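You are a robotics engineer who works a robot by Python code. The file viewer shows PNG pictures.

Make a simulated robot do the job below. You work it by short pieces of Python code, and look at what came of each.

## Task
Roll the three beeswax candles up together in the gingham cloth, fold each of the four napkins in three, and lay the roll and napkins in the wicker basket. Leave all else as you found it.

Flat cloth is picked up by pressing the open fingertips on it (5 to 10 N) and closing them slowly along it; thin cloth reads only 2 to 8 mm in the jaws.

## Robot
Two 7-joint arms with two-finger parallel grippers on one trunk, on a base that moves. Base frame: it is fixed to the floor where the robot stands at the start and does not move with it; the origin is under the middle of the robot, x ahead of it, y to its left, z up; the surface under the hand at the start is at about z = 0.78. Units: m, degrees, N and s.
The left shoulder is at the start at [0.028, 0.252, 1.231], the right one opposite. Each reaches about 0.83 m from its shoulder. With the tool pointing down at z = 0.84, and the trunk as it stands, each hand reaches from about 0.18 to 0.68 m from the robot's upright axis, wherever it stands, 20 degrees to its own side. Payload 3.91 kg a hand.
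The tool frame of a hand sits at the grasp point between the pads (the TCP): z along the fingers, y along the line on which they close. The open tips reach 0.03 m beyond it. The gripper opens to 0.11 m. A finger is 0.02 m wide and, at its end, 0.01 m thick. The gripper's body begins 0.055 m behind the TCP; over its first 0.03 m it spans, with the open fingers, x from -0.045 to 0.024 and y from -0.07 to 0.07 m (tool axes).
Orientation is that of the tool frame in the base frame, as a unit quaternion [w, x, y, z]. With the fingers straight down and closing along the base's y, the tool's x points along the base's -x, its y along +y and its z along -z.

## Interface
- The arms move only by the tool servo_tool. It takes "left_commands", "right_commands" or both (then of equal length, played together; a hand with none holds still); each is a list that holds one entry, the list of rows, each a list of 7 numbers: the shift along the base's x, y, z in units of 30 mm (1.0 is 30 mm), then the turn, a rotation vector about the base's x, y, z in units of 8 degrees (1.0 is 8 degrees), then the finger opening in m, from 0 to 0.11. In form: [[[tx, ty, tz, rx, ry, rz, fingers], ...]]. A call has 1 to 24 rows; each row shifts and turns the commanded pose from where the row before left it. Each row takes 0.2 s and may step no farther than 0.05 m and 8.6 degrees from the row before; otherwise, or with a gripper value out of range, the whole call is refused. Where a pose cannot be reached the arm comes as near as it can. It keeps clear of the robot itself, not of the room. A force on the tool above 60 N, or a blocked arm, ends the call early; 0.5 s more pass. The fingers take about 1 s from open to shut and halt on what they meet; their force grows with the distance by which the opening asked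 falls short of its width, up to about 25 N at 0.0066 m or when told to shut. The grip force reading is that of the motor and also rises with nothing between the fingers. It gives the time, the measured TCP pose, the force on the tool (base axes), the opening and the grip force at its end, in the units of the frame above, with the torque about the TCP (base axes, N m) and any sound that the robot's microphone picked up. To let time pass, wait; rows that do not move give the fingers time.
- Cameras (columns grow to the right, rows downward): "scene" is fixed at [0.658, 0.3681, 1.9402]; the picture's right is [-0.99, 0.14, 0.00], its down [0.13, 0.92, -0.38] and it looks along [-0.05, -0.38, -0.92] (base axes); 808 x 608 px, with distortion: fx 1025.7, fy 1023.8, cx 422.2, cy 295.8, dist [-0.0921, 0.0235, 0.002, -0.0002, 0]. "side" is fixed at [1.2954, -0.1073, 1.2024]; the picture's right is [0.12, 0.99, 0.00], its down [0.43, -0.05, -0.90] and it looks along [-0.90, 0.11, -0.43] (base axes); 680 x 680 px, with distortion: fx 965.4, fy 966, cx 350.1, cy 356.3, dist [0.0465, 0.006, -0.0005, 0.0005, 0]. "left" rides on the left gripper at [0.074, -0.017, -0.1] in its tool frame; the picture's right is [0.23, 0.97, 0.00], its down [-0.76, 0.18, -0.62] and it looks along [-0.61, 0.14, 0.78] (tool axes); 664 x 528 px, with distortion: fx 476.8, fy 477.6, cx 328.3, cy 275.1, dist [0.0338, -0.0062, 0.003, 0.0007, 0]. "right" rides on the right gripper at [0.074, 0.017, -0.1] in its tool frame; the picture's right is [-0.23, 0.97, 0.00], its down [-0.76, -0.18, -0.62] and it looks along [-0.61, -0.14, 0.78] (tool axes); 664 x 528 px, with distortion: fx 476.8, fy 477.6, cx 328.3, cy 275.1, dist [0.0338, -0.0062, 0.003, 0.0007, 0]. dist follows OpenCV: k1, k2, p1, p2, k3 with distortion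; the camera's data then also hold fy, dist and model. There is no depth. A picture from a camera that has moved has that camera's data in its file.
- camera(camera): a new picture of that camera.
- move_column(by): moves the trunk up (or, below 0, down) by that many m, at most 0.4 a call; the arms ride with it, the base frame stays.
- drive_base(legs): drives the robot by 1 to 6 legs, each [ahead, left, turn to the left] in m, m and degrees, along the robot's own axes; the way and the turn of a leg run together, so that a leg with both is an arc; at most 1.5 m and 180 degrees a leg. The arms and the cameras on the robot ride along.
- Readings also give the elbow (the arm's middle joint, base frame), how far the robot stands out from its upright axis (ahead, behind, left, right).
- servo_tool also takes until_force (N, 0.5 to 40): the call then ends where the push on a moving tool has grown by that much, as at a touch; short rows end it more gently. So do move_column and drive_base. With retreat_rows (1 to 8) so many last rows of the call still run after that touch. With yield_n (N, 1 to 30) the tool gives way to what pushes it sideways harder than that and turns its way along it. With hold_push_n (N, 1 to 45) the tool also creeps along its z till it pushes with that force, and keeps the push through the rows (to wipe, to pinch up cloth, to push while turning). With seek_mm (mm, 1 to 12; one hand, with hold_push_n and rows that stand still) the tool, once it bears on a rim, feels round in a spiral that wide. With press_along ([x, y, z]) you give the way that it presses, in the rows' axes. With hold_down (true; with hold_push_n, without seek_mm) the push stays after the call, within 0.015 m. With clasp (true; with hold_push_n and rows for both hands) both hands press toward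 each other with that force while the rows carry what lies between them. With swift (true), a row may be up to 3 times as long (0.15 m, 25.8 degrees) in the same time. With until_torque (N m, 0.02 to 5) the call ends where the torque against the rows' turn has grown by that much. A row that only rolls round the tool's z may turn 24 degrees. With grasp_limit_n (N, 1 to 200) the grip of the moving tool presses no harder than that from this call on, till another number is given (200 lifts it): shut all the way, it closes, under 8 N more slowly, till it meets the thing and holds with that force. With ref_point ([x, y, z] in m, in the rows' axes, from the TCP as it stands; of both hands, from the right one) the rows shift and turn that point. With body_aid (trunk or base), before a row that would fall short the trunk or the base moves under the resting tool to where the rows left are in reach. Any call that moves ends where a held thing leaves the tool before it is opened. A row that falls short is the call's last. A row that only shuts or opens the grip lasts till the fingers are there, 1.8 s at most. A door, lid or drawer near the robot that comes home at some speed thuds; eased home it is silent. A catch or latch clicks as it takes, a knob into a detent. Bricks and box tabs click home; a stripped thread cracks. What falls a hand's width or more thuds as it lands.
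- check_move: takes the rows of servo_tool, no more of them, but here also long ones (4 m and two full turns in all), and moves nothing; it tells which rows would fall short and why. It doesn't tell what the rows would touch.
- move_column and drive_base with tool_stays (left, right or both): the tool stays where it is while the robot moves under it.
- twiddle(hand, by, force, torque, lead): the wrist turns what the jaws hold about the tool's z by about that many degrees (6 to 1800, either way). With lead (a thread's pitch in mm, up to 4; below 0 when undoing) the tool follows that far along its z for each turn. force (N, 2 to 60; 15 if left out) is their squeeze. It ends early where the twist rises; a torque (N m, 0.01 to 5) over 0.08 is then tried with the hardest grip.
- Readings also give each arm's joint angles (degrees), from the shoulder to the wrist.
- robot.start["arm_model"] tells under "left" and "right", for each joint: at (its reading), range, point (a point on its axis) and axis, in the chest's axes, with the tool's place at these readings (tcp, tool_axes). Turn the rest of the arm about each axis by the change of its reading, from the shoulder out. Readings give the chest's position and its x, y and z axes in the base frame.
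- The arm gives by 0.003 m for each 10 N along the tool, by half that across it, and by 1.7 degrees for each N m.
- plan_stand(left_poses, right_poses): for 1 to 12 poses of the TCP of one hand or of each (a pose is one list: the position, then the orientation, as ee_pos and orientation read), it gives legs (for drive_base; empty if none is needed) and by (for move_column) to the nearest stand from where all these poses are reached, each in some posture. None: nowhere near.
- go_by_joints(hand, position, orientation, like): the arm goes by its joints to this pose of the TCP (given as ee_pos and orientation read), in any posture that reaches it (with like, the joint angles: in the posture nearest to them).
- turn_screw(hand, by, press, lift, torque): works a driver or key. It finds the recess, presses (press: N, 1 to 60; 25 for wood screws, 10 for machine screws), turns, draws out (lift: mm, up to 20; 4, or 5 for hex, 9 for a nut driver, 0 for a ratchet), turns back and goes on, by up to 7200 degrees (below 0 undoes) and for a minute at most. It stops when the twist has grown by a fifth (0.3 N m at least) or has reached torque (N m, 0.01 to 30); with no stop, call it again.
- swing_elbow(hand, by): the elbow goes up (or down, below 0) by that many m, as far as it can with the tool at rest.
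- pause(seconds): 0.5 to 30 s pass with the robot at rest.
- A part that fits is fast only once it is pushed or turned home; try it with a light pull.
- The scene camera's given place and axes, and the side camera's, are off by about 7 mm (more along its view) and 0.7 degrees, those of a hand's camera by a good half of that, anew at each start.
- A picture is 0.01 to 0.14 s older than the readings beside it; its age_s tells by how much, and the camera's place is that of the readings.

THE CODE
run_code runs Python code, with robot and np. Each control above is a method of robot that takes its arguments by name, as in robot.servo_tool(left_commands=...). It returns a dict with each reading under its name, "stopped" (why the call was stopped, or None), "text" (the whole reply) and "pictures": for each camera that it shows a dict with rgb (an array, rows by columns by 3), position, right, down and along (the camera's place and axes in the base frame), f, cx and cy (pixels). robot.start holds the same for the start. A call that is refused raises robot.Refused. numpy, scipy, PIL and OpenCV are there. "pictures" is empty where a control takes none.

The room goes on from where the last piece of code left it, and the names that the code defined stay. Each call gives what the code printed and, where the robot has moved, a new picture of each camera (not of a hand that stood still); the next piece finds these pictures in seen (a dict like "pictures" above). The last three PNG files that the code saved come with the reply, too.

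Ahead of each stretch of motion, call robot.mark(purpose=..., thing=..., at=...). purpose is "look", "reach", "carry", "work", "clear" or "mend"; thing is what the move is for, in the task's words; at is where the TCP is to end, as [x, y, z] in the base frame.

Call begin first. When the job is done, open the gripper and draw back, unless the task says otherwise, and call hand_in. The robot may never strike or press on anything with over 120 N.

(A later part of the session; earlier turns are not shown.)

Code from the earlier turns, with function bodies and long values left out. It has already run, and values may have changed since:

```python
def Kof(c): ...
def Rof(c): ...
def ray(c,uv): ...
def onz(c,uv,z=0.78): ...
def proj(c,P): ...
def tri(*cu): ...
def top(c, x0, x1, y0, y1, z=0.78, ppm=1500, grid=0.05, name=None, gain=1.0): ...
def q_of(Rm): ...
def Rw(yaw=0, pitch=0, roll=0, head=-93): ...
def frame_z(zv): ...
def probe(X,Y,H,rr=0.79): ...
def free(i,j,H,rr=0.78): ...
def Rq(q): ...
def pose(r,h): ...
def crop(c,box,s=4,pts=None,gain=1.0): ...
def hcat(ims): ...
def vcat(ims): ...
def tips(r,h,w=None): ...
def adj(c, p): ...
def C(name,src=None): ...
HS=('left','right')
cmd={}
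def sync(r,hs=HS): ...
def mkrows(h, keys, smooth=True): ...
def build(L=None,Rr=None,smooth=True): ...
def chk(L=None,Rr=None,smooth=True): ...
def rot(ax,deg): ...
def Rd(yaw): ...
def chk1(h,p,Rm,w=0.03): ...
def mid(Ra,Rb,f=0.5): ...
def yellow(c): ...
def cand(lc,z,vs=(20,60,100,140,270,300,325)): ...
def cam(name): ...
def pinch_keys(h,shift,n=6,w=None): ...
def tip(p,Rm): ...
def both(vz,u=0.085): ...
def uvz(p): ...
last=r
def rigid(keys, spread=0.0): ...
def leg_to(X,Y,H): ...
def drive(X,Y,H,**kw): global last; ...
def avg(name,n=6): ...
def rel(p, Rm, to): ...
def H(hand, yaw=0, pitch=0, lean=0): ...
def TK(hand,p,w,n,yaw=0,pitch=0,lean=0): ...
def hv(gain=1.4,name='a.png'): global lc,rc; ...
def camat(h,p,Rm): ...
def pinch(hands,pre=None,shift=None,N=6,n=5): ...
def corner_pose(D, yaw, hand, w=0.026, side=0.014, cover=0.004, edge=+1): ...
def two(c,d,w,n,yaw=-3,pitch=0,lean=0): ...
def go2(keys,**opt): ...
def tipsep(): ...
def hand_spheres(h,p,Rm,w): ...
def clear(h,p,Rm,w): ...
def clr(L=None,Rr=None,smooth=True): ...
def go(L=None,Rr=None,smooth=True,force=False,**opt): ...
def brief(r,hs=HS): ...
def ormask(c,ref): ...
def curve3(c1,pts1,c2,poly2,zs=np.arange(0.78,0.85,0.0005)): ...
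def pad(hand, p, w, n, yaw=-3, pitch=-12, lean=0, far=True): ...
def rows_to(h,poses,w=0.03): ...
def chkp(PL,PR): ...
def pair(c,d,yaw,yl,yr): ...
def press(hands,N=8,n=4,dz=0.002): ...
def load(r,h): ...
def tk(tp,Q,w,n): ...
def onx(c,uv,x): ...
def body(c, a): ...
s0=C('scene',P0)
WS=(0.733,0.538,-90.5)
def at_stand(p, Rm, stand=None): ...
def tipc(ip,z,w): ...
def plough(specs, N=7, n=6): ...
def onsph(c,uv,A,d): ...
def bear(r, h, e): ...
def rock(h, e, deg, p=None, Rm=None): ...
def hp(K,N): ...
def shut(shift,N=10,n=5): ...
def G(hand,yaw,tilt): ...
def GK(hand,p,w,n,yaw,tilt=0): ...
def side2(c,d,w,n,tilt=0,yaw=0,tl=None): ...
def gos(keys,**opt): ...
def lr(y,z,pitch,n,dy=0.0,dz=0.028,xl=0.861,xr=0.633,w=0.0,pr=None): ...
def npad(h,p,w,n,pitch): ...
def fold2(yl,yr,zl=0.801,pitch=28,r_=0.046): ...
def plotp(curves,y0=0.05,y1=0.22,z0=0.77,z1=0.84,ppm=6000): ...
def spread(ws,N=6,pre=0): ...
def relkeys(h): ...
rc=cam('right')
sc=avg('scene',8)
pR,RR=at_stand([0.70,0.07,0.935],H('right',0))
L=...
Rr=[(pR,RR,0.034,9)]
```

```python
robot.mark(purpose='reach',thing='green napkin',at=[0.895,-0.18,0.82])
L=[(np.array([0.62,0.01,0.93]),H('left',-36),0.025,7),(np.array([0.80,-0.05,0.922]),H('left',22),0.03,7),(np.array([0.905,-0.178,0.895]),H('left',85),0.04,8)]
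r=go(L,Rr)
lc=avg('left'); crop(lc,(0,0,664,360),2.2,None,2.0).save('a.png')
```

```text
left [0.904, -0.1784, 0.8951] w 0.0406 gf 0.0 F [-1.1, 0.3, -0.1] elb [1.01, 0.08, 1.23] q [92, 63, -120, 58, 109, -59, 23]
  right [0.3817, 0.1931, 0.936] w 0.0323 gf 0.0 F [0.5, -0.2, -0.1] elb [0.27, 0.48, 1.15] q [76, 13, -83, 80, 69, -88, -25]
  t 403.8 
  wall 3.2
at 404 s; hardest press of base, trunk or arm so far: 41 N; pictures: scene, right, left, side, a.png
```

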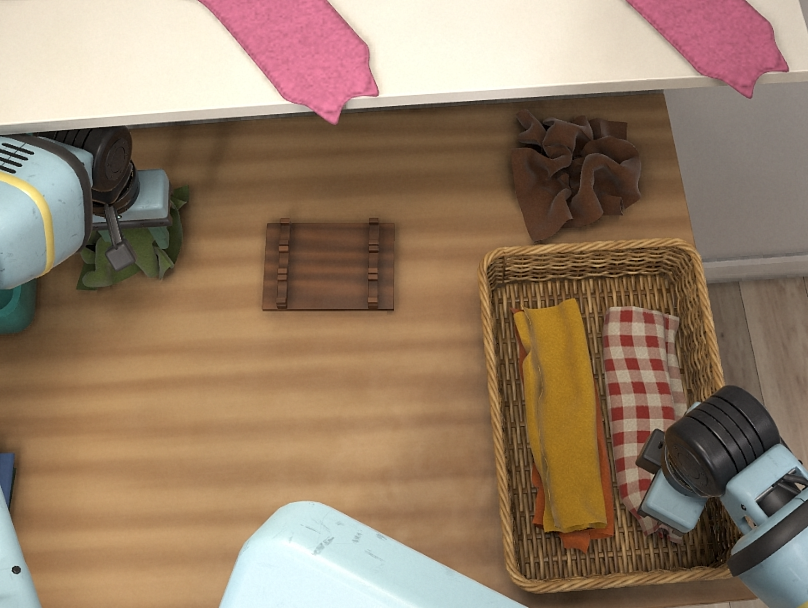

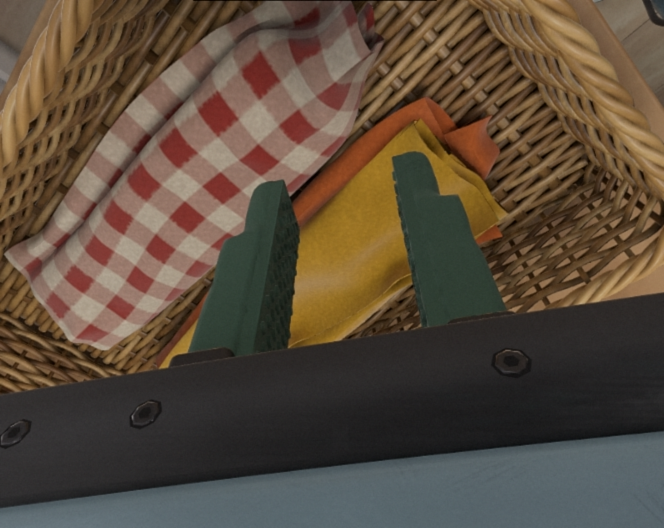

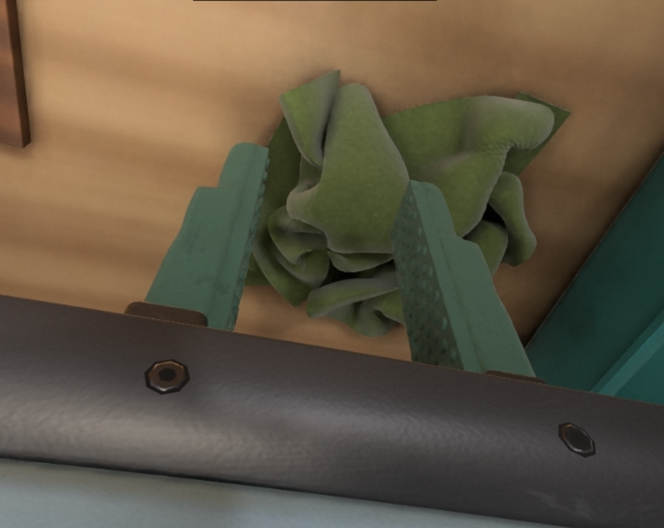

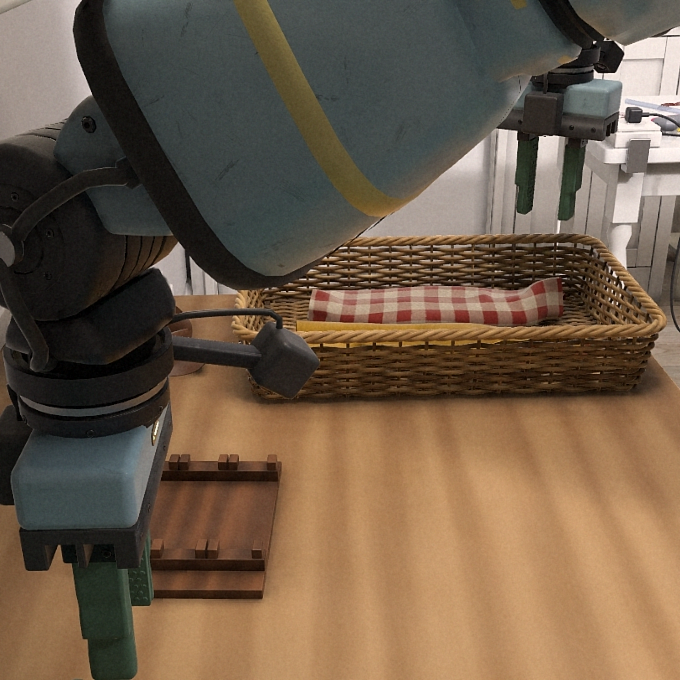

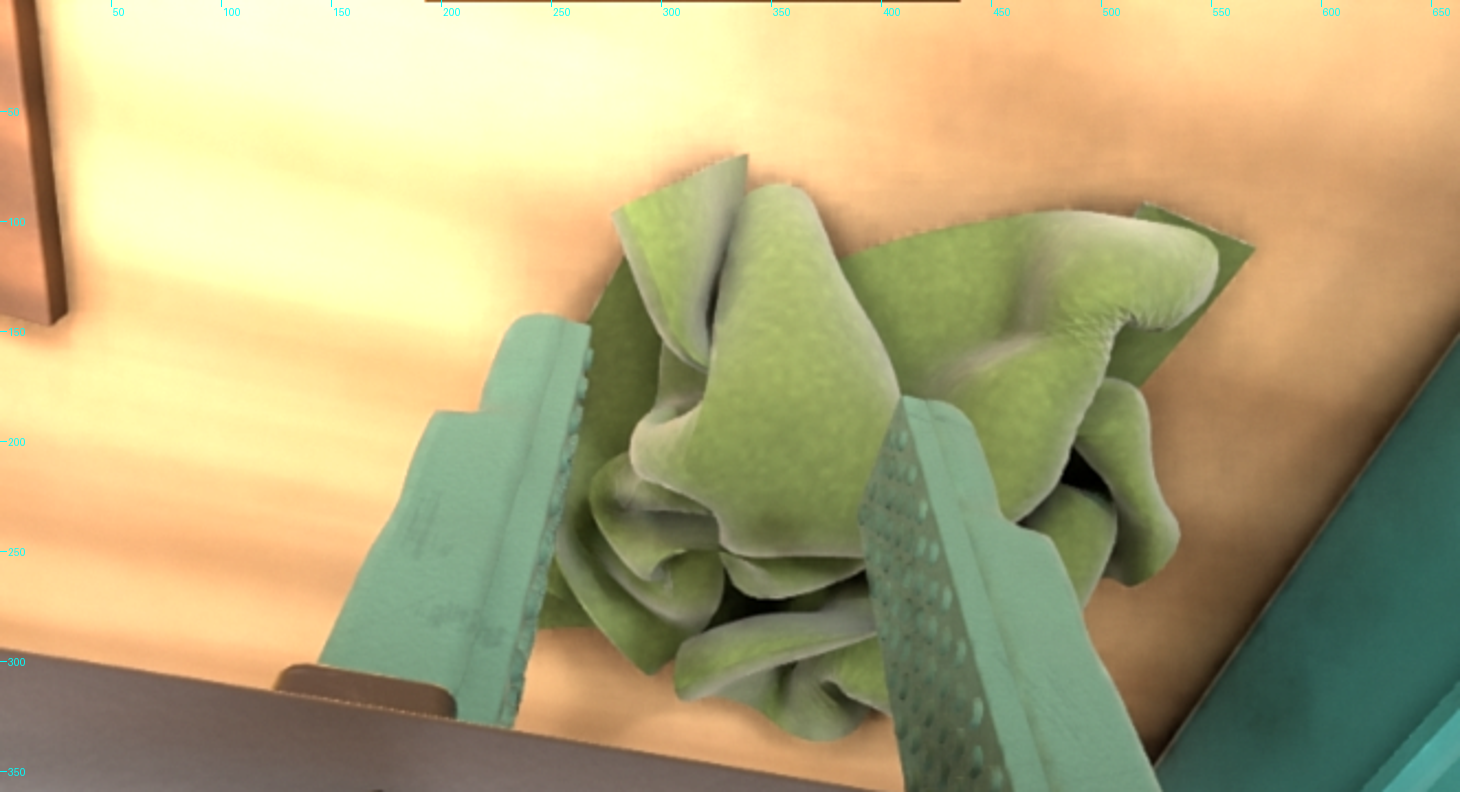

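```python
hcat([crop(lc,(245,55,385,205),5.5,None,2.2),crop(lc,(450,70,590,220),5.5,None,2.2)]).save('a.png')
for n,a,b in (('R tip',(339,70),(160.5,279)),('R b',(279,96),(172,265)),('L1',(570,112),(76,289)),('lobe',(553,120),(82,280)),('lobe2',(358,84),(152,276.5)),('valley',(320,165),(154,246))):
    print(n,tri((lc,a),(s0,b)))
print(onz(lc,[(570,112),(519,92),(520,174),(385,116),(450,98)],0.783))
```

```text
R tip (array([ 0.90267269, -0.15746963,  0.81186503]), [0.0007, 0.0007])
R b (array([ 0.88339667, -0.16176852,  0.83661558]), [0.0001, 0.0001])
L1 (array([ 1.01779301, -0.1767344 ,  0.76468581]), [0.0038, 0.0038])
lobe (array([ 1.00232621, -0.17629835,  0.78615932]), [0.0056, 0.0056])
lobe2 (array([ 0.90992649, -0.15766851,  0.8224199 ]), [0.0014, 0.0014])
valley (array([ 0.89863311, -0.17490313,  0.8602373 ]), [0.0026, 0.0026])
[[ 1.0050088  -0.16831131  0.783     ]
 [ 0.98017055 -0.16343025  0.783     ]
 [ 0.99568061 -0.1994781   0.783     ]
 [ 0.92656075 -0.18192589  0.783     ]
 [ 0.95230716 -0.17011935  0.783     ]]
at 404 s; hardest press of base, trunk or arm so far: 41 N; pictures: a.png
```

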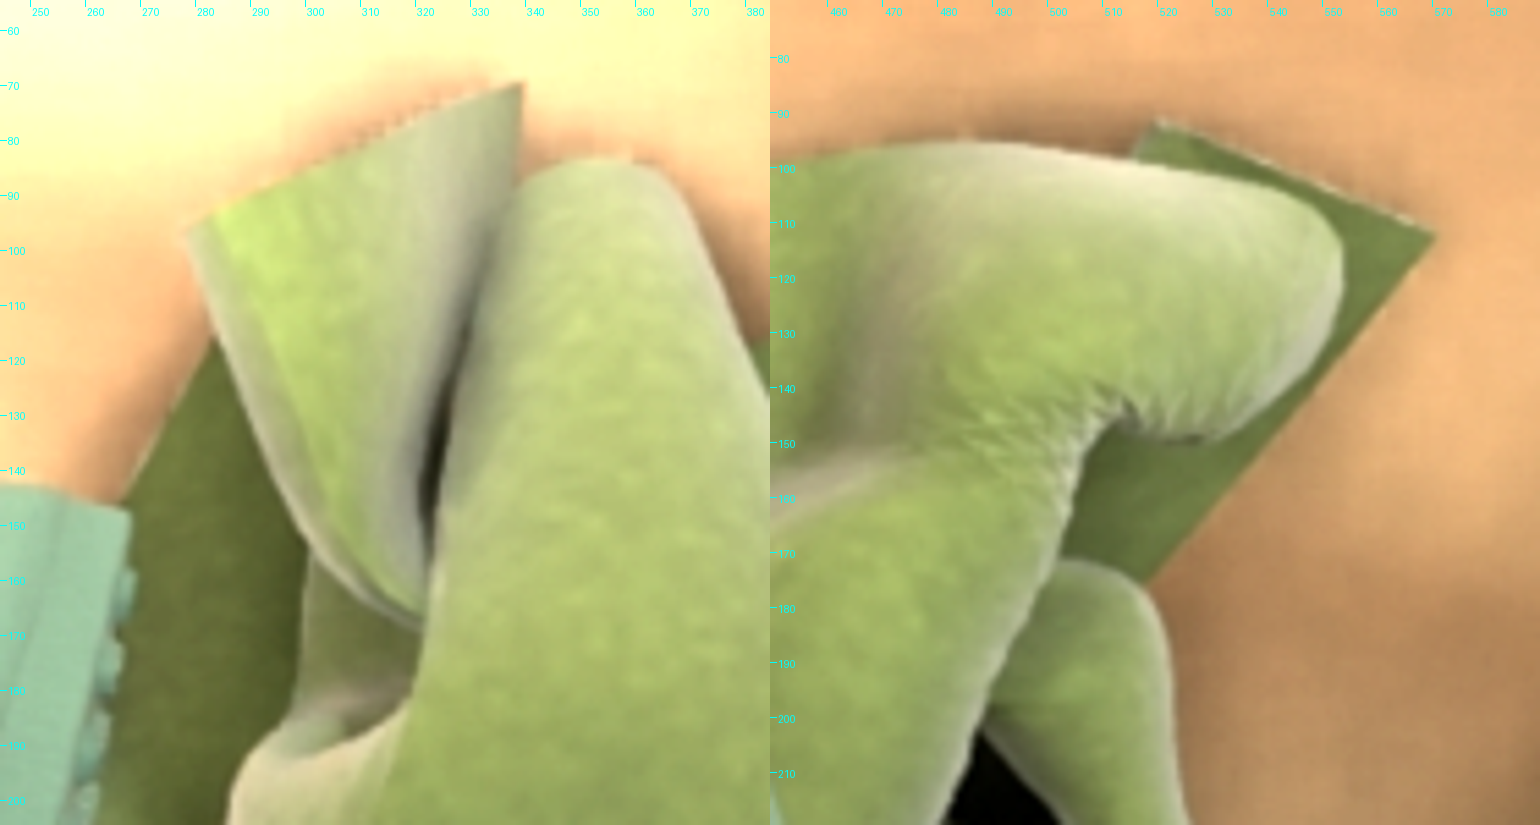

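```python
for yaw in (90,60,45,120):
  for lean in (0,15,22,30):
    Rm=H('left',yaw,0,lean); p=tip([0.878,-0.286,0.785],Rm)
    t=chkp([(p+[0,0.03,0.06],Rm),(p,Rm)],None)
    print(yaw,lean,Rm[:,2].round(2),t[:230].replace('\n',' '),np.round(clear('left',p,Rm,0.034),3))
```

```text
90 0 [ 0.  0. -1.] left hand would fall short: row 1, 2 (row 1: the arm is stretched; short by 0.029 m and 2.0 degrees; the last pose is in reach with the trunk moved by -0.1 m; with body_aid the robot looks for a place from which the rows are in re [0.329 0.115 0.088]
90 15 [-0.   -0.26 -0.97] left hand would fall short: row 2 (row 2: the arm is stretched; short by 0.034 m and 0.0 degrees; the last pose is in reach with the trunk moved by -0.1 m; with body_aid the robot looks for a place from which the rows are in reach [0.316 0.122 0.082]
90 22 [-0.   -0.37 -0.93] left hand would fall short: row 2 (row 2: the arm is stretched; short by 0.007 m and 0.0 degrees; the last pose is in reach with the trunk moved by -0.1 m; with body_aid the robot looks for a place from which the rows are in reach [0.312 0.131 0.076]
90 30 [-0.   -0.5  -0.87] every row is in reach [0.309 0.144 0.058]
60 0 [ 0.  0. -1.] left hand would fall short: row 1, 2 (row 1: the arm is stretched; short by 0.03 m and 8.0 degrees; the last pose is in reach with the trunk moved by -0.1 m; with body_aid the robot looks for a place from which the rows are in rea [0.338 0.115 0.088]
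60 15 [-0.13 -0.22 -0.97] left hand would fall short: row 2 (row 2: the arm is stretched; short by 0.045 m and 0.0 degrees; the last pose is in reach with the trunk moved by -0.15 m; with body_aid the robot looks for a place from which the rows are in reac [0.339 0.122 0.082]
60 22 [-0.19 -0.32 -0.93] left hand would fall short: row 2 (row 2: the arm is stretched; short by 0.022 m and 0.0 degrees; the last pose is in reach with the trunk moved by -0.1 m; with body_aid the robot looks for a place from which the rows are in reach [0.34  0.131 0.076]
60 30 [-0.25 -0.43 -0.87] every row is in reach [0.342 0.144 0.058]
45 0 [ 0.  0. -1.] left hand would fall short: row 1, 2 (row 1: the arm is stretched; short by 0.03 m and 14.0 degrees; the last pose is in reach with the trunk moved by -0.1 m; with body_aid the robot looks for a place from which the rows are in re [0.337 0.115 0.088]
45 15 [-0.18 -0.18 -0.97] left hand would fall short: row 2 (row 2: the arm is stretched; short by 0.057 m and 0.0 degrees; the last pose is in reach with the trunk moved by -0.15 m; with body_aid the robot looks for a place from which the rows are in reac [0.346 0.122 0.082]
45 22 [-0.26 -0.26 -0.93] left hand would fall short: row 2 (row 2: the arm is stretched; short by 0.039 m and 0.0 degrees; the last pose is in reach with the trunk moved by -0.15 m; with body_aid the robot looks for a place from which the rows are in reac [0.35  0.131 0.076]
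45 30 [-0.35 -0.35 -0.87] left hand would fall short: row 2 (row 2: the arm is stretched; short by 0.026 m and 0.0 degrees; the last pose is in reach with the trunk moved by -0.1 m; with body_aid the robot looks for a place from which the rows are in reach [0.355 0.144 0.058]
120 0 [ 0.  0. -1.] left hand would fall short: row 1, 2 (row 1: the arm is stretched; short by 0.029 m and 11.0 degrees; the last pose is in reach with the trunk moved by -0.1 m; with body_aid the robot looks for a place from which the rows are in r [0.3   0.115 0.088]
120 15 [ 0.13 -0.22 -0.97] left hand would fall short: row 2 (row 2: the arm is stretched; short by 0.044 m and 0.0 degrees; the last pose is in reach with the trunk moved by -0.1 m; with body_aid the robot looks for a place from which the rows are in reach [0.269 0.122 0.082]
120 22 [ 0.19 -0.32 -0.93] left hand would fall short: row 2 (row 2: the arm is stretched; short by 0.023 m and 0.0 degrees; the last pose is in reach with the trunk moved by -0.1 m; with body_aid the robot looks for a place from which the rows are in reach [0.258 0.131 0.076]
120 30 [ 0.25 -0.43 -0.87] left hand would fall short: row 2 (row 2: the arm is stretched; short by 0.004 m and 0.0 degrees; the last pose is in reach with the trunk moved by -0.05 m; with body_aid the robot looks for a place from which the rows are in reac [0.248 0.144 0.058]
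at 404 s; hardest press of base, trunk or arm so far: 41 N; pictures: scene, side
```

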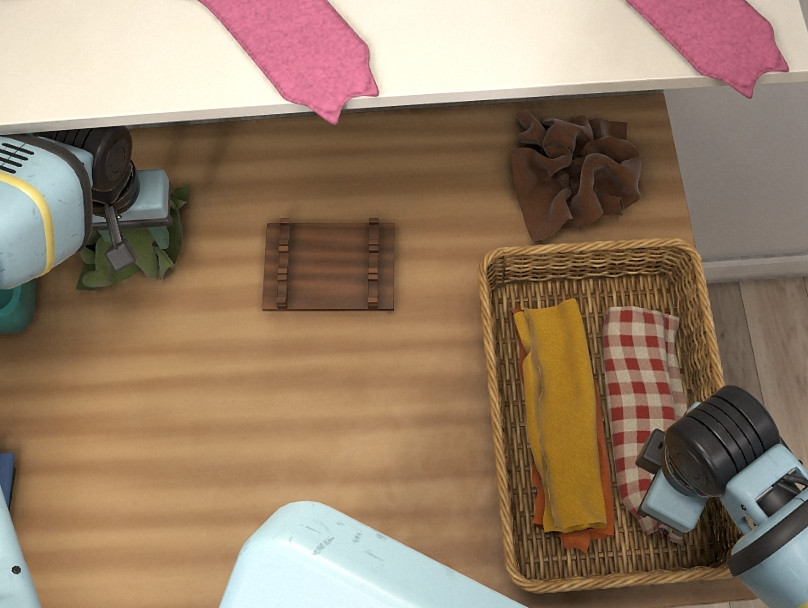

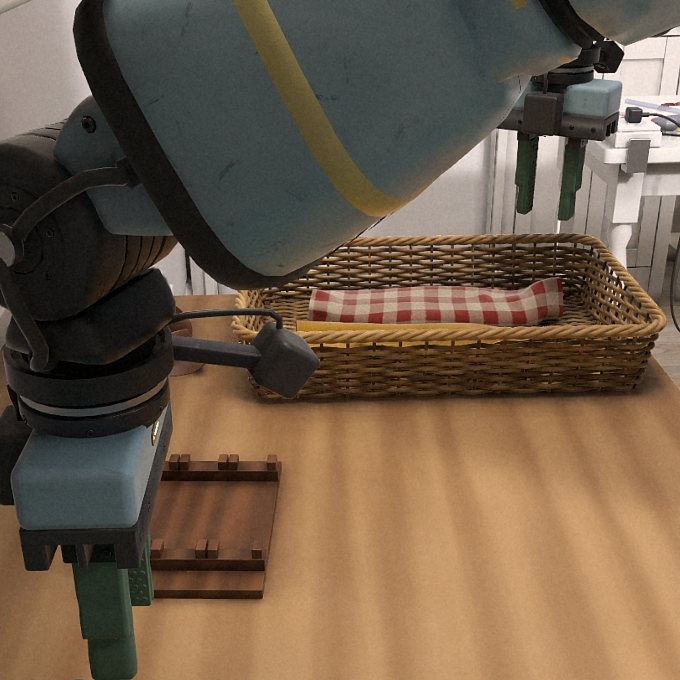

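```python
for z in (0.79,0.80,0.81,0.82):
    print(z,onz(lc,[(279,96),(339,70),(310,110),(325,125),(293,130),(320,165)],z)[:,:2].round(3).tolist(), onz(s0,[(172,265),(160.5,279),(165,260)],z)[:,:2].round(3).tolist())
print(onz(lc,[(283,117),(266,145)],0.783), onz(s0,[(173,263),(179,250),(76,289),(140,271)],0.783))
```

```text
0.79 [[0.88, -0.178], [0.903, -0.164], [0.894, -0.182], [0.901, -0.187], [0.887, -0.192], [0.901, -0.206]] [[0.893, -0.184], [0.908, -0.167], [0.901, -0.192]]
0.8 [[0.881, -0.175], [0.903, -0.161], [0.894, -0.178], [0.9, -0.183], [0.888, -0.187], [0.901, -0.201]] [[0.891, -0.179], [0.906, -0.162], [0.899, -0.187]]
0.81 [[0.881, -0.171], [0.902, -0.159], [0.894, -0.175], [0.9, -0.179], [0.888, -0.183], [0.9, -0.196]] [[0.889, -0.174], [0.904, -0.158], [0.897, -0.182]]
0.82 [[0.882, -0.168], [0.902, -0.156], [0.894, -0.171], [0.9, -0.175], [0.888, -0.179], [0.9, -0.192]] [[0.887, -0.17], [0.901, -0.153], [0.895, -0.177]]
[[ 0.88199461 -0.18930682  0.783     ]
 [ 0.87535909 -0.20357088  0.783     ]] [[ 0.89302486 -0.18995513  0.783     ]
 [ 0.88474439 -0.20680013  0.783     ]
 [ 1.01482795 -0.17167056  0.783     ]
 [ 0.9345188  -0.18484313  0.783     ]]
at 404 s; hardest press of base, trunk or arm so far: 41 N; pictures: none, as the robot has not moved
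```

```python
sync(last,['left']); cmd['left'][2]=0.04
r=go([TK('left',[0.889,-0.176,0.825],0.03,2,88),TK('left',[0.888,-0.176,0.790],0.029,3,88)],None)
lc=cam('left'); a=crop(lc,(180,40,500,320),2.5,None,2.0)
r=go([(cmd['left'][0]+[0.009,0,0],None,0.006,3),(cmd['left'][0]+[0.011,0,0],None,0.0,1),(None,None,0.0,1)],None,smooth=False)
lc=cam('left'); hcat([a,crop(lc,(180,40,500,320),2.5,None,2.0)]).save('a.png')
```

```text
left [0.889, -0.1767, 0.8206] w 0.0296 gf 0.0 F [-1.0, 0.2, 0.1] elb [0.97, 0.07, 1.18] q [78, 54, -116, 45, 113, -54, 21]
  t 405.9 
  wall 4.3
  left [0.8998, -0.177, 0.8207] w 0.0022 gf 25.2 F [-0.9, 0.3, 0.1] elb [0.97, 0.07, 1.18] q [78, 55, -115, 44, 114, -54, 20]
  t 407.2 
  wall 2.8
at 407 s; hardest press of base, trunk or arm so far: 41 N; pictures: scene, left, side, a.png
```

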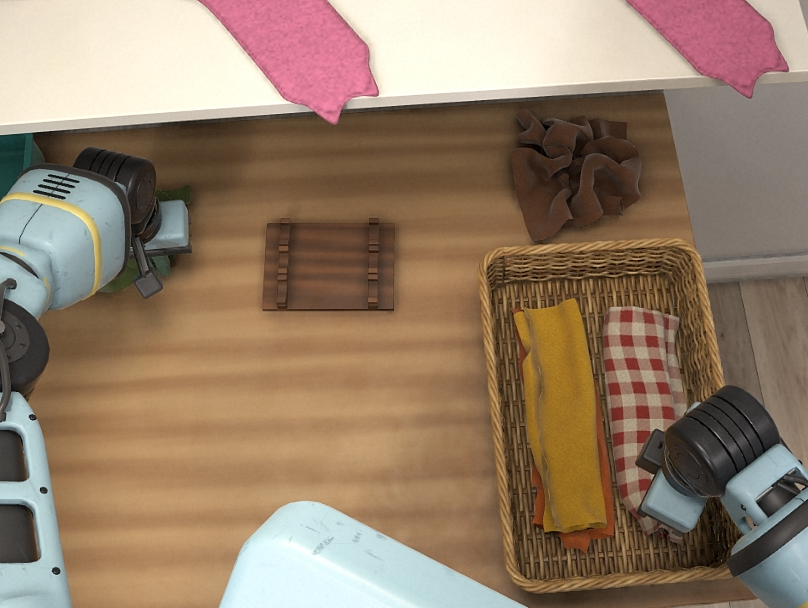

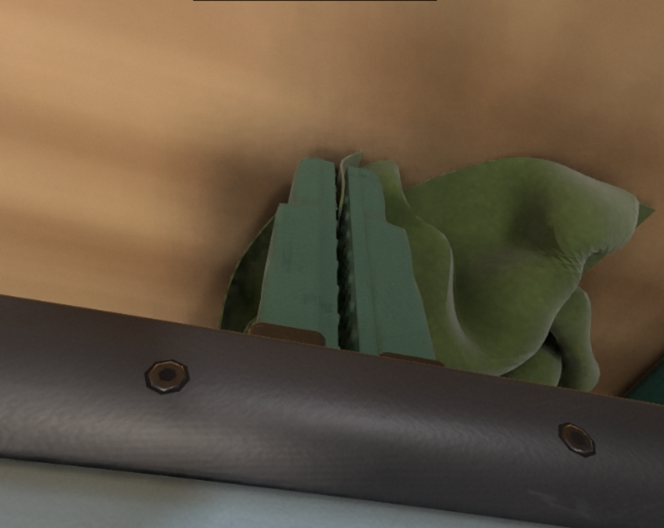

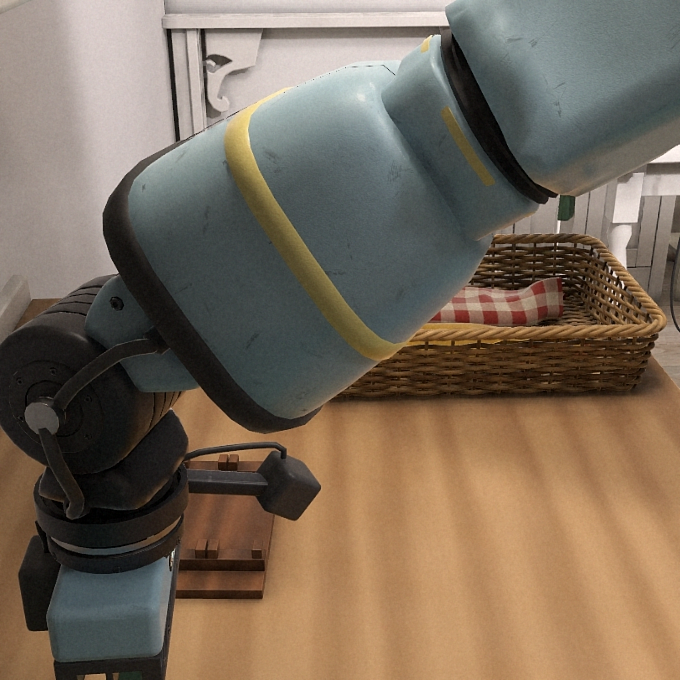

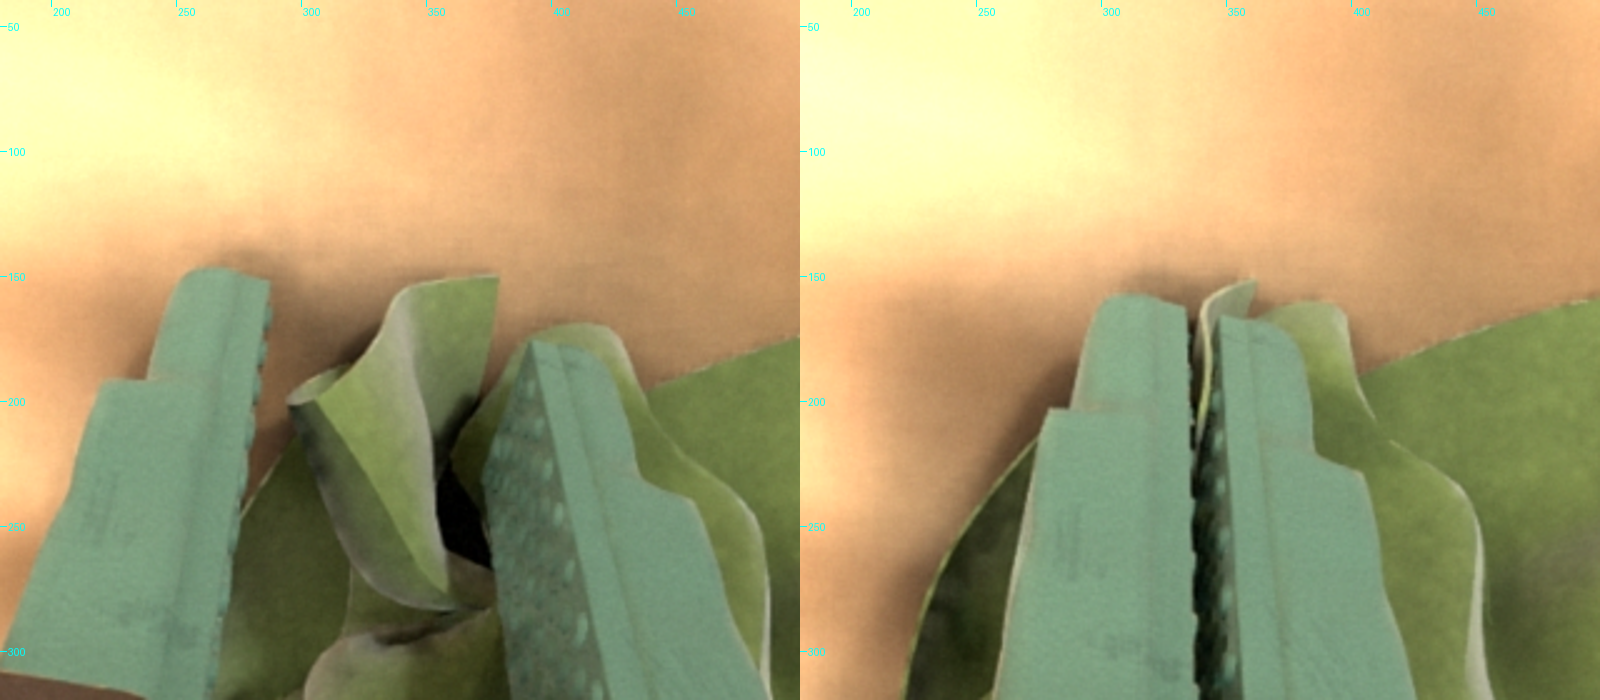

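```python
robot.mark(purpose='carry',thing='green napkin',at=[0.675,0.175,0.825])
L=[TK('left',[0.899,-0.14,0.806],0.0,2,88),TK('left',[0.893,0.03,0.806],0.0,5,88),TK('left',[0.82,0.13,0.804],0.0,4,94),TK('left',[0.675,0.178,0.797],0.0,6,105)]
chk(L,None); print(clr(L,None))
r=go(L,None)
sc=avg('scene',4); top(sc,0.55,1.05,-0.15,0.3,0.785,2000,gain=2.0).save('a.png')
```

```text
check: every row is in reach
{'left': [0.074, 0.094, 0.1]}
  left [0.6747, 0.1777, 0.8272] w 0.0022 gf 25.2 F [-1.0, 0.1, 0.0] elb [0.92, 0.07, 1.16] q [77, 46, -114, 117, 58, -64, 134]
  t 411.0 
  wall 10.0
at 411 s; hardest press of base, trunk or arm so far: 41 N; pictures: scene, left, side, a.png
```

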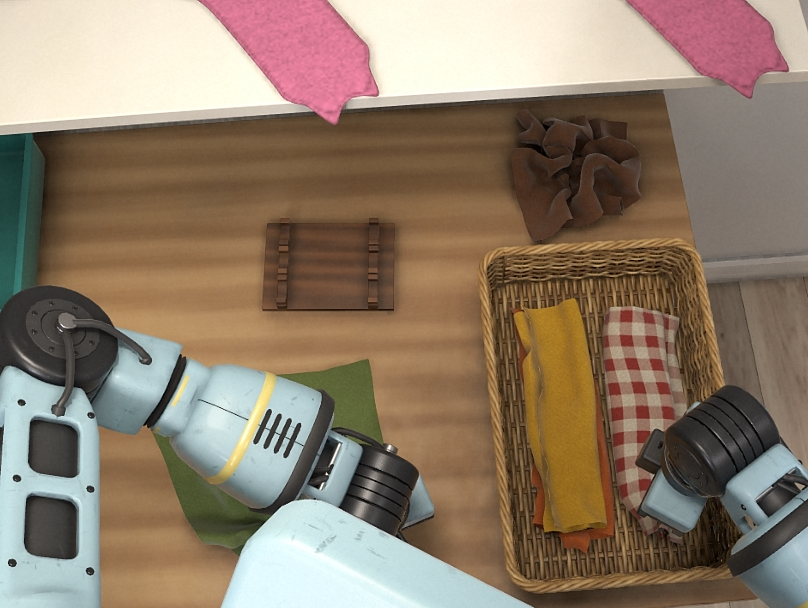

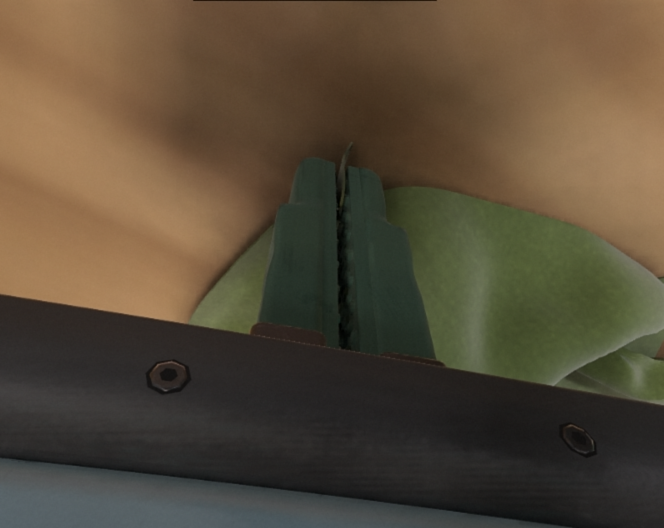

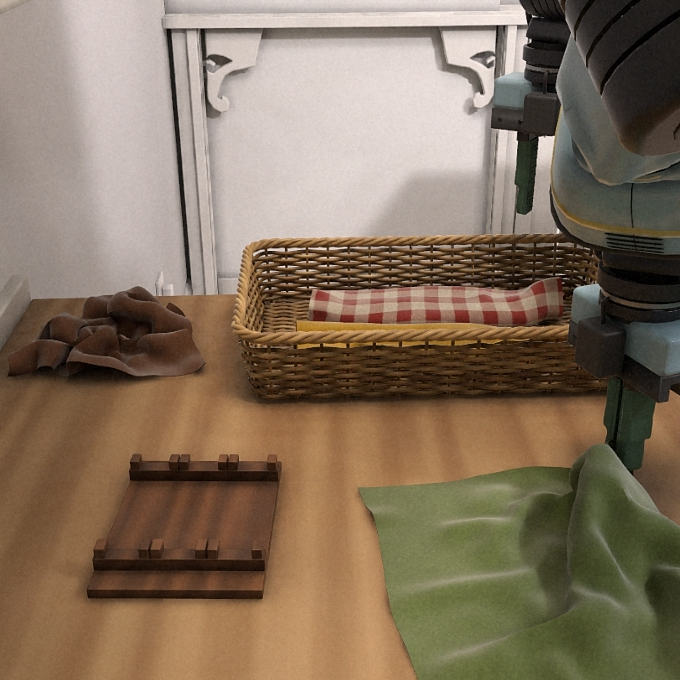

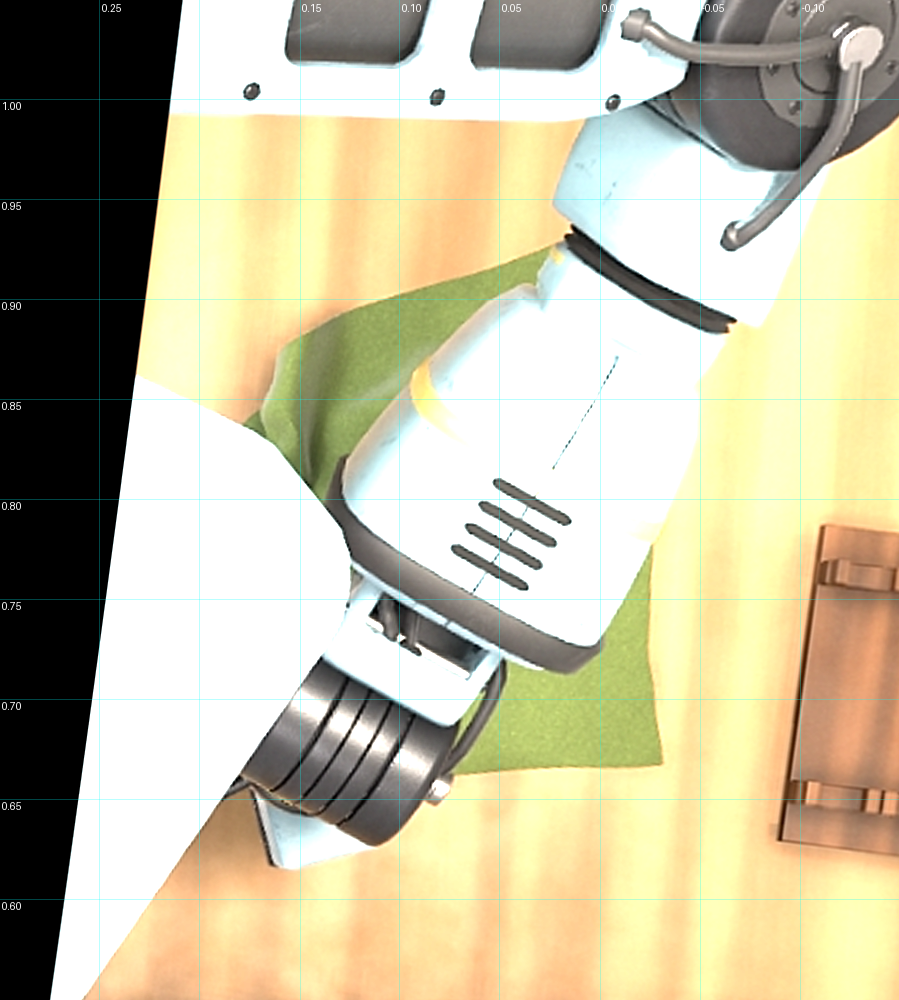

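```python
robot.mark(purpose='work',thing='green napkin',at=[0.655,0.215,0.822])
L=[TK('left',[0.657,0.214,0.793],0.0,3,128),TK('left',[0.655,0.217,0.795],0.03,2,130),TK('left',[0.657,0.217,0.83],0.034,2,122),TK('left',[0.76,0.19,0.865],0.034,7,64),TK('left',[0.86,0.16,0.865],0.034,8,-2)]
chk(L,None); print(clr(L,None))
r=go(L[:2],None)
robot.mark(purpose='reach',thing='green napkin',at=[0.86,0.16,0.895])
r=go(L[2:],None)
sc=avg('scene',4); top(sc,0.55,1.05,-0.15,0.3,0.785,2000,gain=1.7).save('a.png')
```

```text
check: every row is in reach
{'left': [0.058, 0.242, 0.096]}
  left [0.656, 0.2166, 0.8251] w 0.0296 gf 0.2 F [-1.0, -0.1, 0.0] elb [0.9, 0.07, 1.14] q [71, 42, -109, 118, 54, -70, 164]
  t 412.3 
  wall 2.5
  left [0.8602, 0.1598, 0.8949] w 0.0335 gf 0.0 F [-0.9, 0.2, -0.1] elb [1.13, 0.15, 1.24] q [87, 87, -123, 138, 55, -64, 6]
  t 416.7 
  wall 2.9
at 417 s; hardest press of base, trunk or arm so far: 41 N; pictures: scene, left, side, a.png
```

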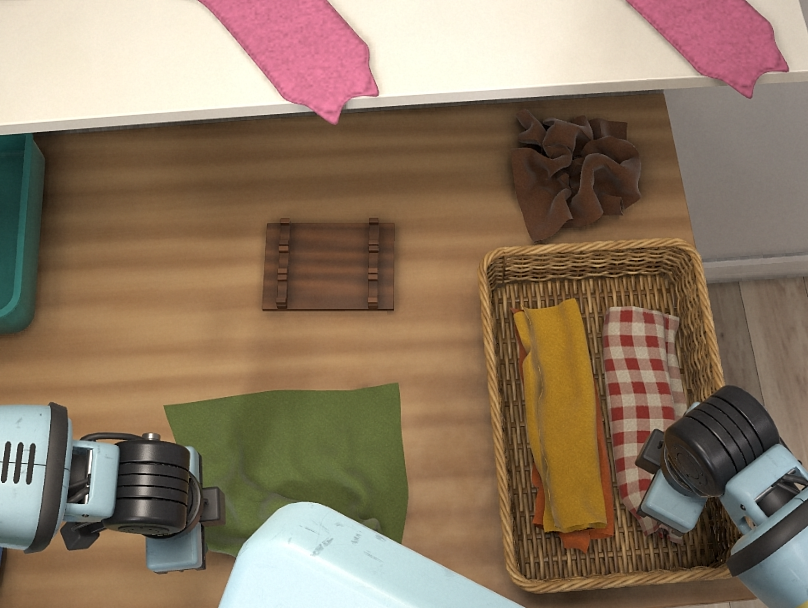

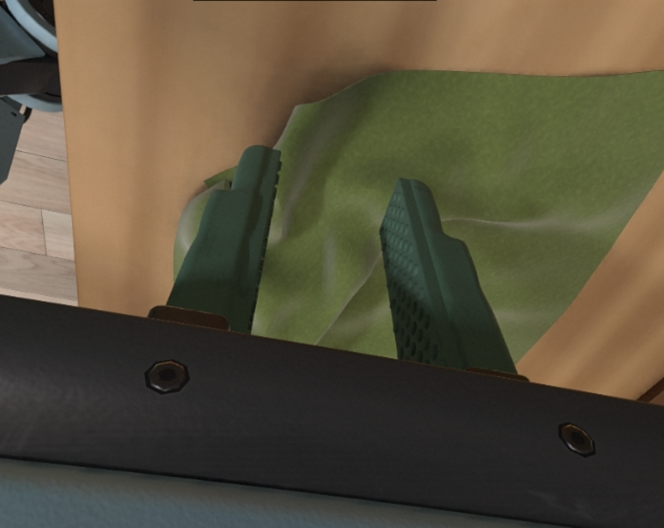

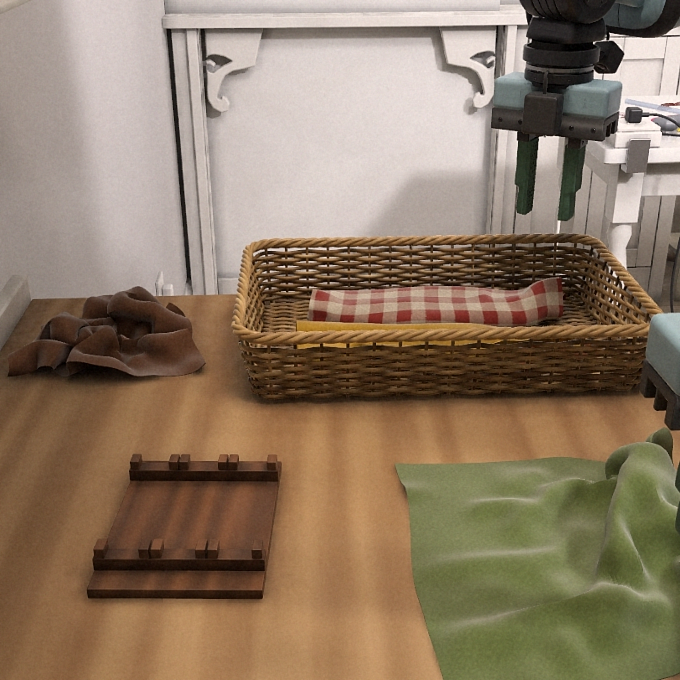

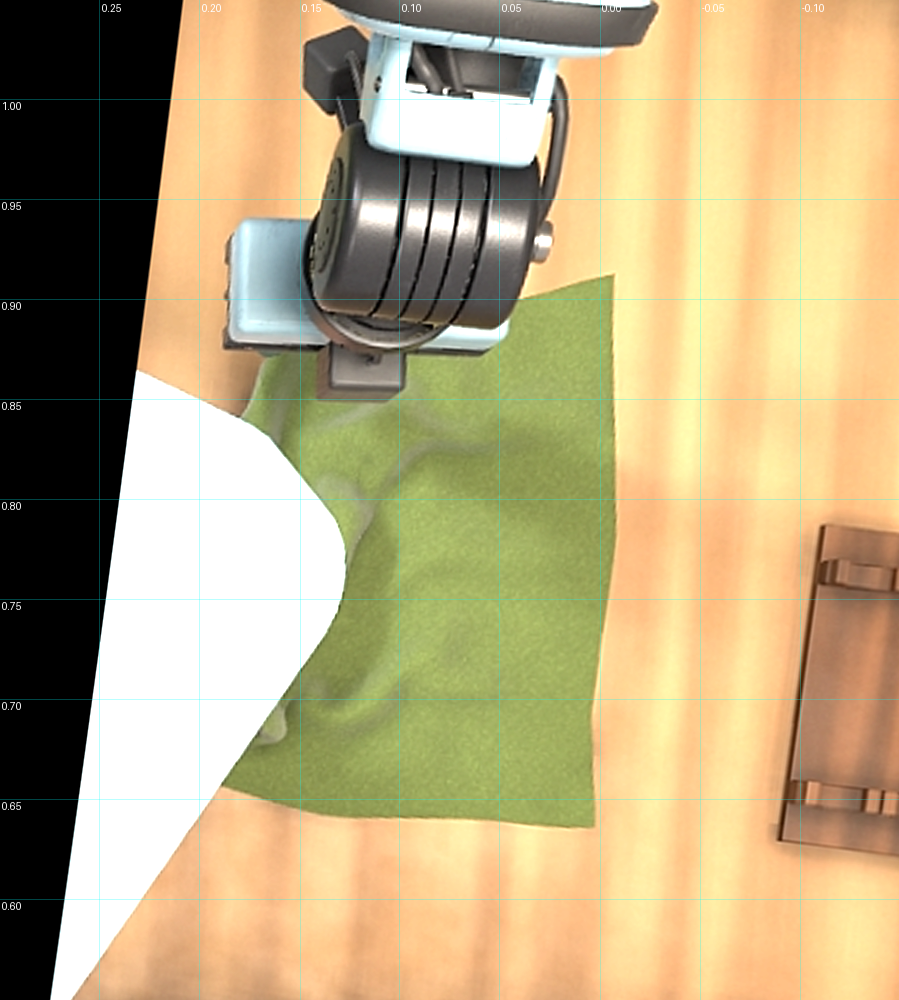

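```python
robot.mark(purpose='reach',thing='green napkin',at=[0.882,0.02,0.812])
r=drive(*WS,tool_stays='left')
cmd['left'][2]=cmd['right'][2]=0.034
L=[TK('left',[0.880,0.021,0.815],0.034,6,-2)]
Rr=[TK('right',[0.657,0.030,0.815],0.034,6,-2)]
r=go(L,Rr)
hv(2.0,'a.png')
```

```text
left [0.853, 0.1559, 0.8957] w 0.0335 gf 0.0 F [-0.8, -0.6, -0.1] elb [1.13, 0.23, 1.21] q [88, 32, -111, 107, 74, -68, -11]
  right [0.6887, 0.0694, 0.9358] w 0.0323 gf 0.0 F [0.8, 0.2, 0.1] elb [0.43, 0.23, 1.15] q [76, 13, -83, 80, 69, -88, -25]
  t 422.2 
  base [0.7374, 0.5342, -92.1] wall 3.4
  off right [-0.5 -0.7  2.3] 0.4
  left [0.8794, 0.0199, 0.8462] w 0.0335 gf 0.1 F [-0.8, -0.8, -0.1] elb [1.08, 0.21, 1.17] q [82, 22, -108, 69, 85, -64, -40]
  right [0.6565, 0.0293, 0.8473] w 0.0323 gf 0.1 F [0.3, 0.0, 0.1] elb [0.44, 0.24, 1.11] q [70, 10, -85, 60, 67, -78, -38]
  t 424.5 
  wall 1.5
at 425 s; hardest press of base, trunk or arm so far: 41 N; pictures: scene, right, left, side, a.png
```

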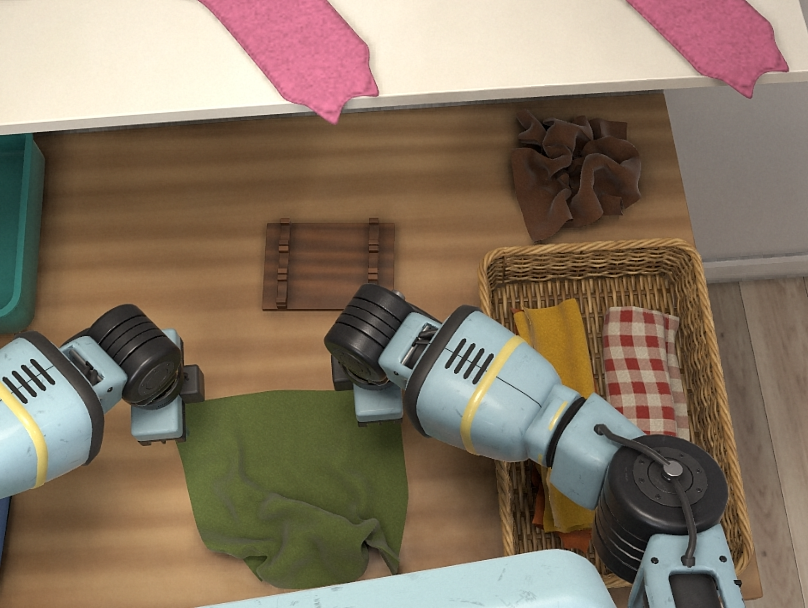

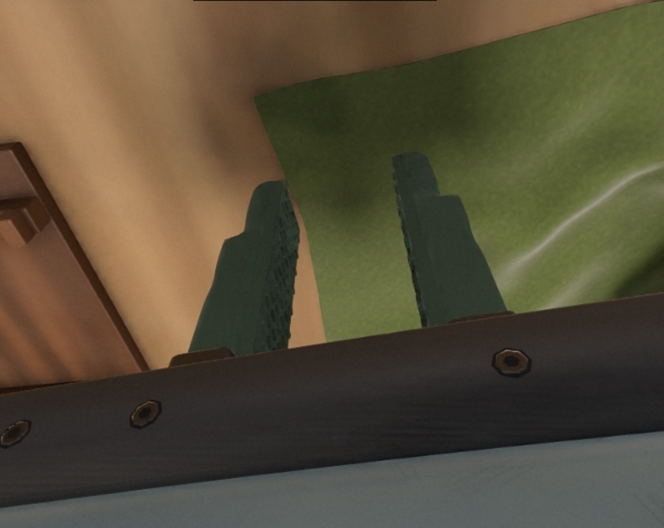

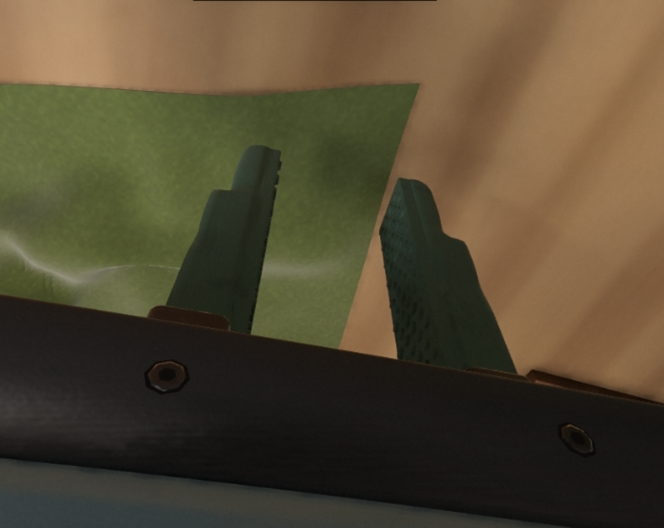

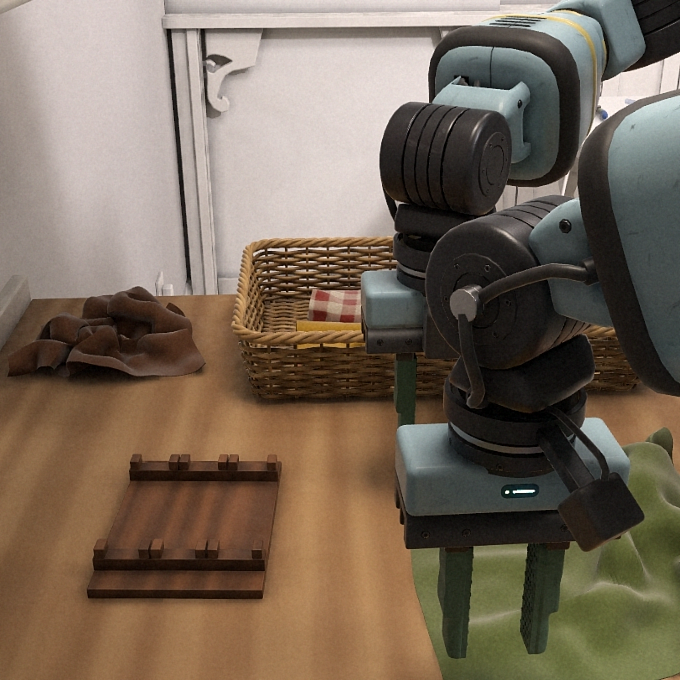

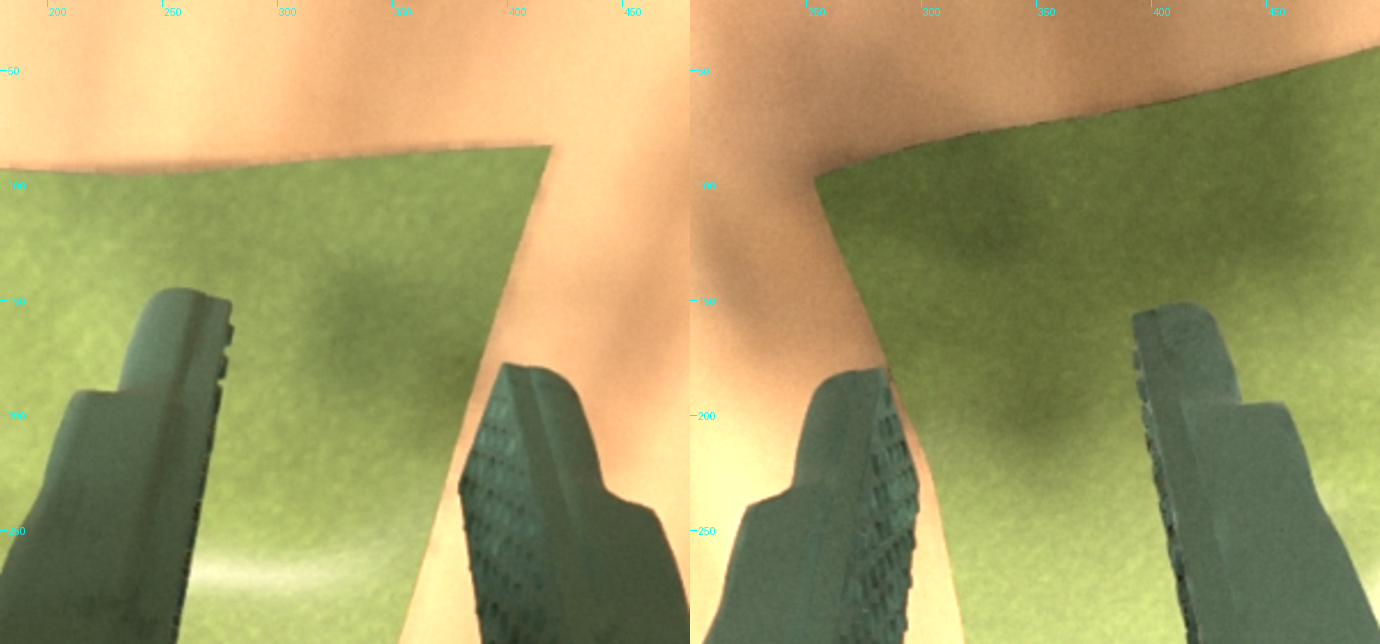

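```python
A=onz(lc,[(419,83),(395,158),(378,207),(300,92)],0.782); B=onz(rc,[(254,96),(283,172),(303,218),(400,65)],0.782); print(A.round(4),B.round(4))
sync(last); cmd['left'][2]=cmd['right'][2]=0.034
def edge_y(P,x): 
    o=np.argsort(P[:3,0]); return np.interp(x,P[:3,0][o],P[:3,1][o])
xl=A[0,0]-0.026; xr=B[0,0]+0.024
yl=edge_y(A,xl); yr=edge_y(B,xr); print(xl,yl,xr,yr)
r=go([TK('left',[xl,yl+0.006+0.017,0.784],0.034,3,-2)],[TK('right',[xr,yr+0.006+0.017,0.784],0.034,3,0)])
r=pinch(HS,None,{'left':[0.0003,0.010,0],'right':[0,0.010,0]},N=8)
hv(2.0,'a.png')
```

```text
[[ 0.9064 -0.0035  0.782 ]
 [ 0.8797 -0.0032  0.782 ]
 [ 0.8589 -0.0024  0.782 ]
 [ 0.896   0.0342  0.782 ]] [[0.6304 0.0044 0.782 ]
 [0.6603 0.0049 0.782 ]
 [0.6822 0.0063 0.782 ]
 [0.6334 0.0549 0.782 ]]
0.8803596540726136 -0.0031578640452646117 0.6543891401850315 0.004823656034268232
  left [0.881, 0.0195, 0.8143] w 0.0335 gf 0.1 F [-0.8, -0.4, -0.1] elb [1.07, 0.22, 1.15] q [79, 21, -107, 64, 84, -62, -43]
  right [0.6546, 0.0281, 0.8143] w 0.0323 gf 0.1 F [0.6, 0.2, 0.1] elb [0.46, 0.25, 1.1] q [68, 7, -85, 54, 66, -74, -43]
  t 425.6 
  wall 1.0
  left [0.8806, 0.0276, 0.8102] w 0.0072 gf 3.3 F [-0.8, -2.8, 8.3] elb [1.07, 0.22, 1.15] q [78, 21, -107, 66, 83, -61, -41]
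  right [0.655, 0.0358, 0.8098] w 0.002 gf 24.9 F [0.5, -2.0, 8.5] elb [0.45, 0.25, 1.1] q [67, 8, -86, 56, 64, -74, -42]
  t 428.1 
  wall 6.8
at 428 s; hardest press of base, trunk or arm so far: 41 N; pictures: scene, right, left, side, a.png
```

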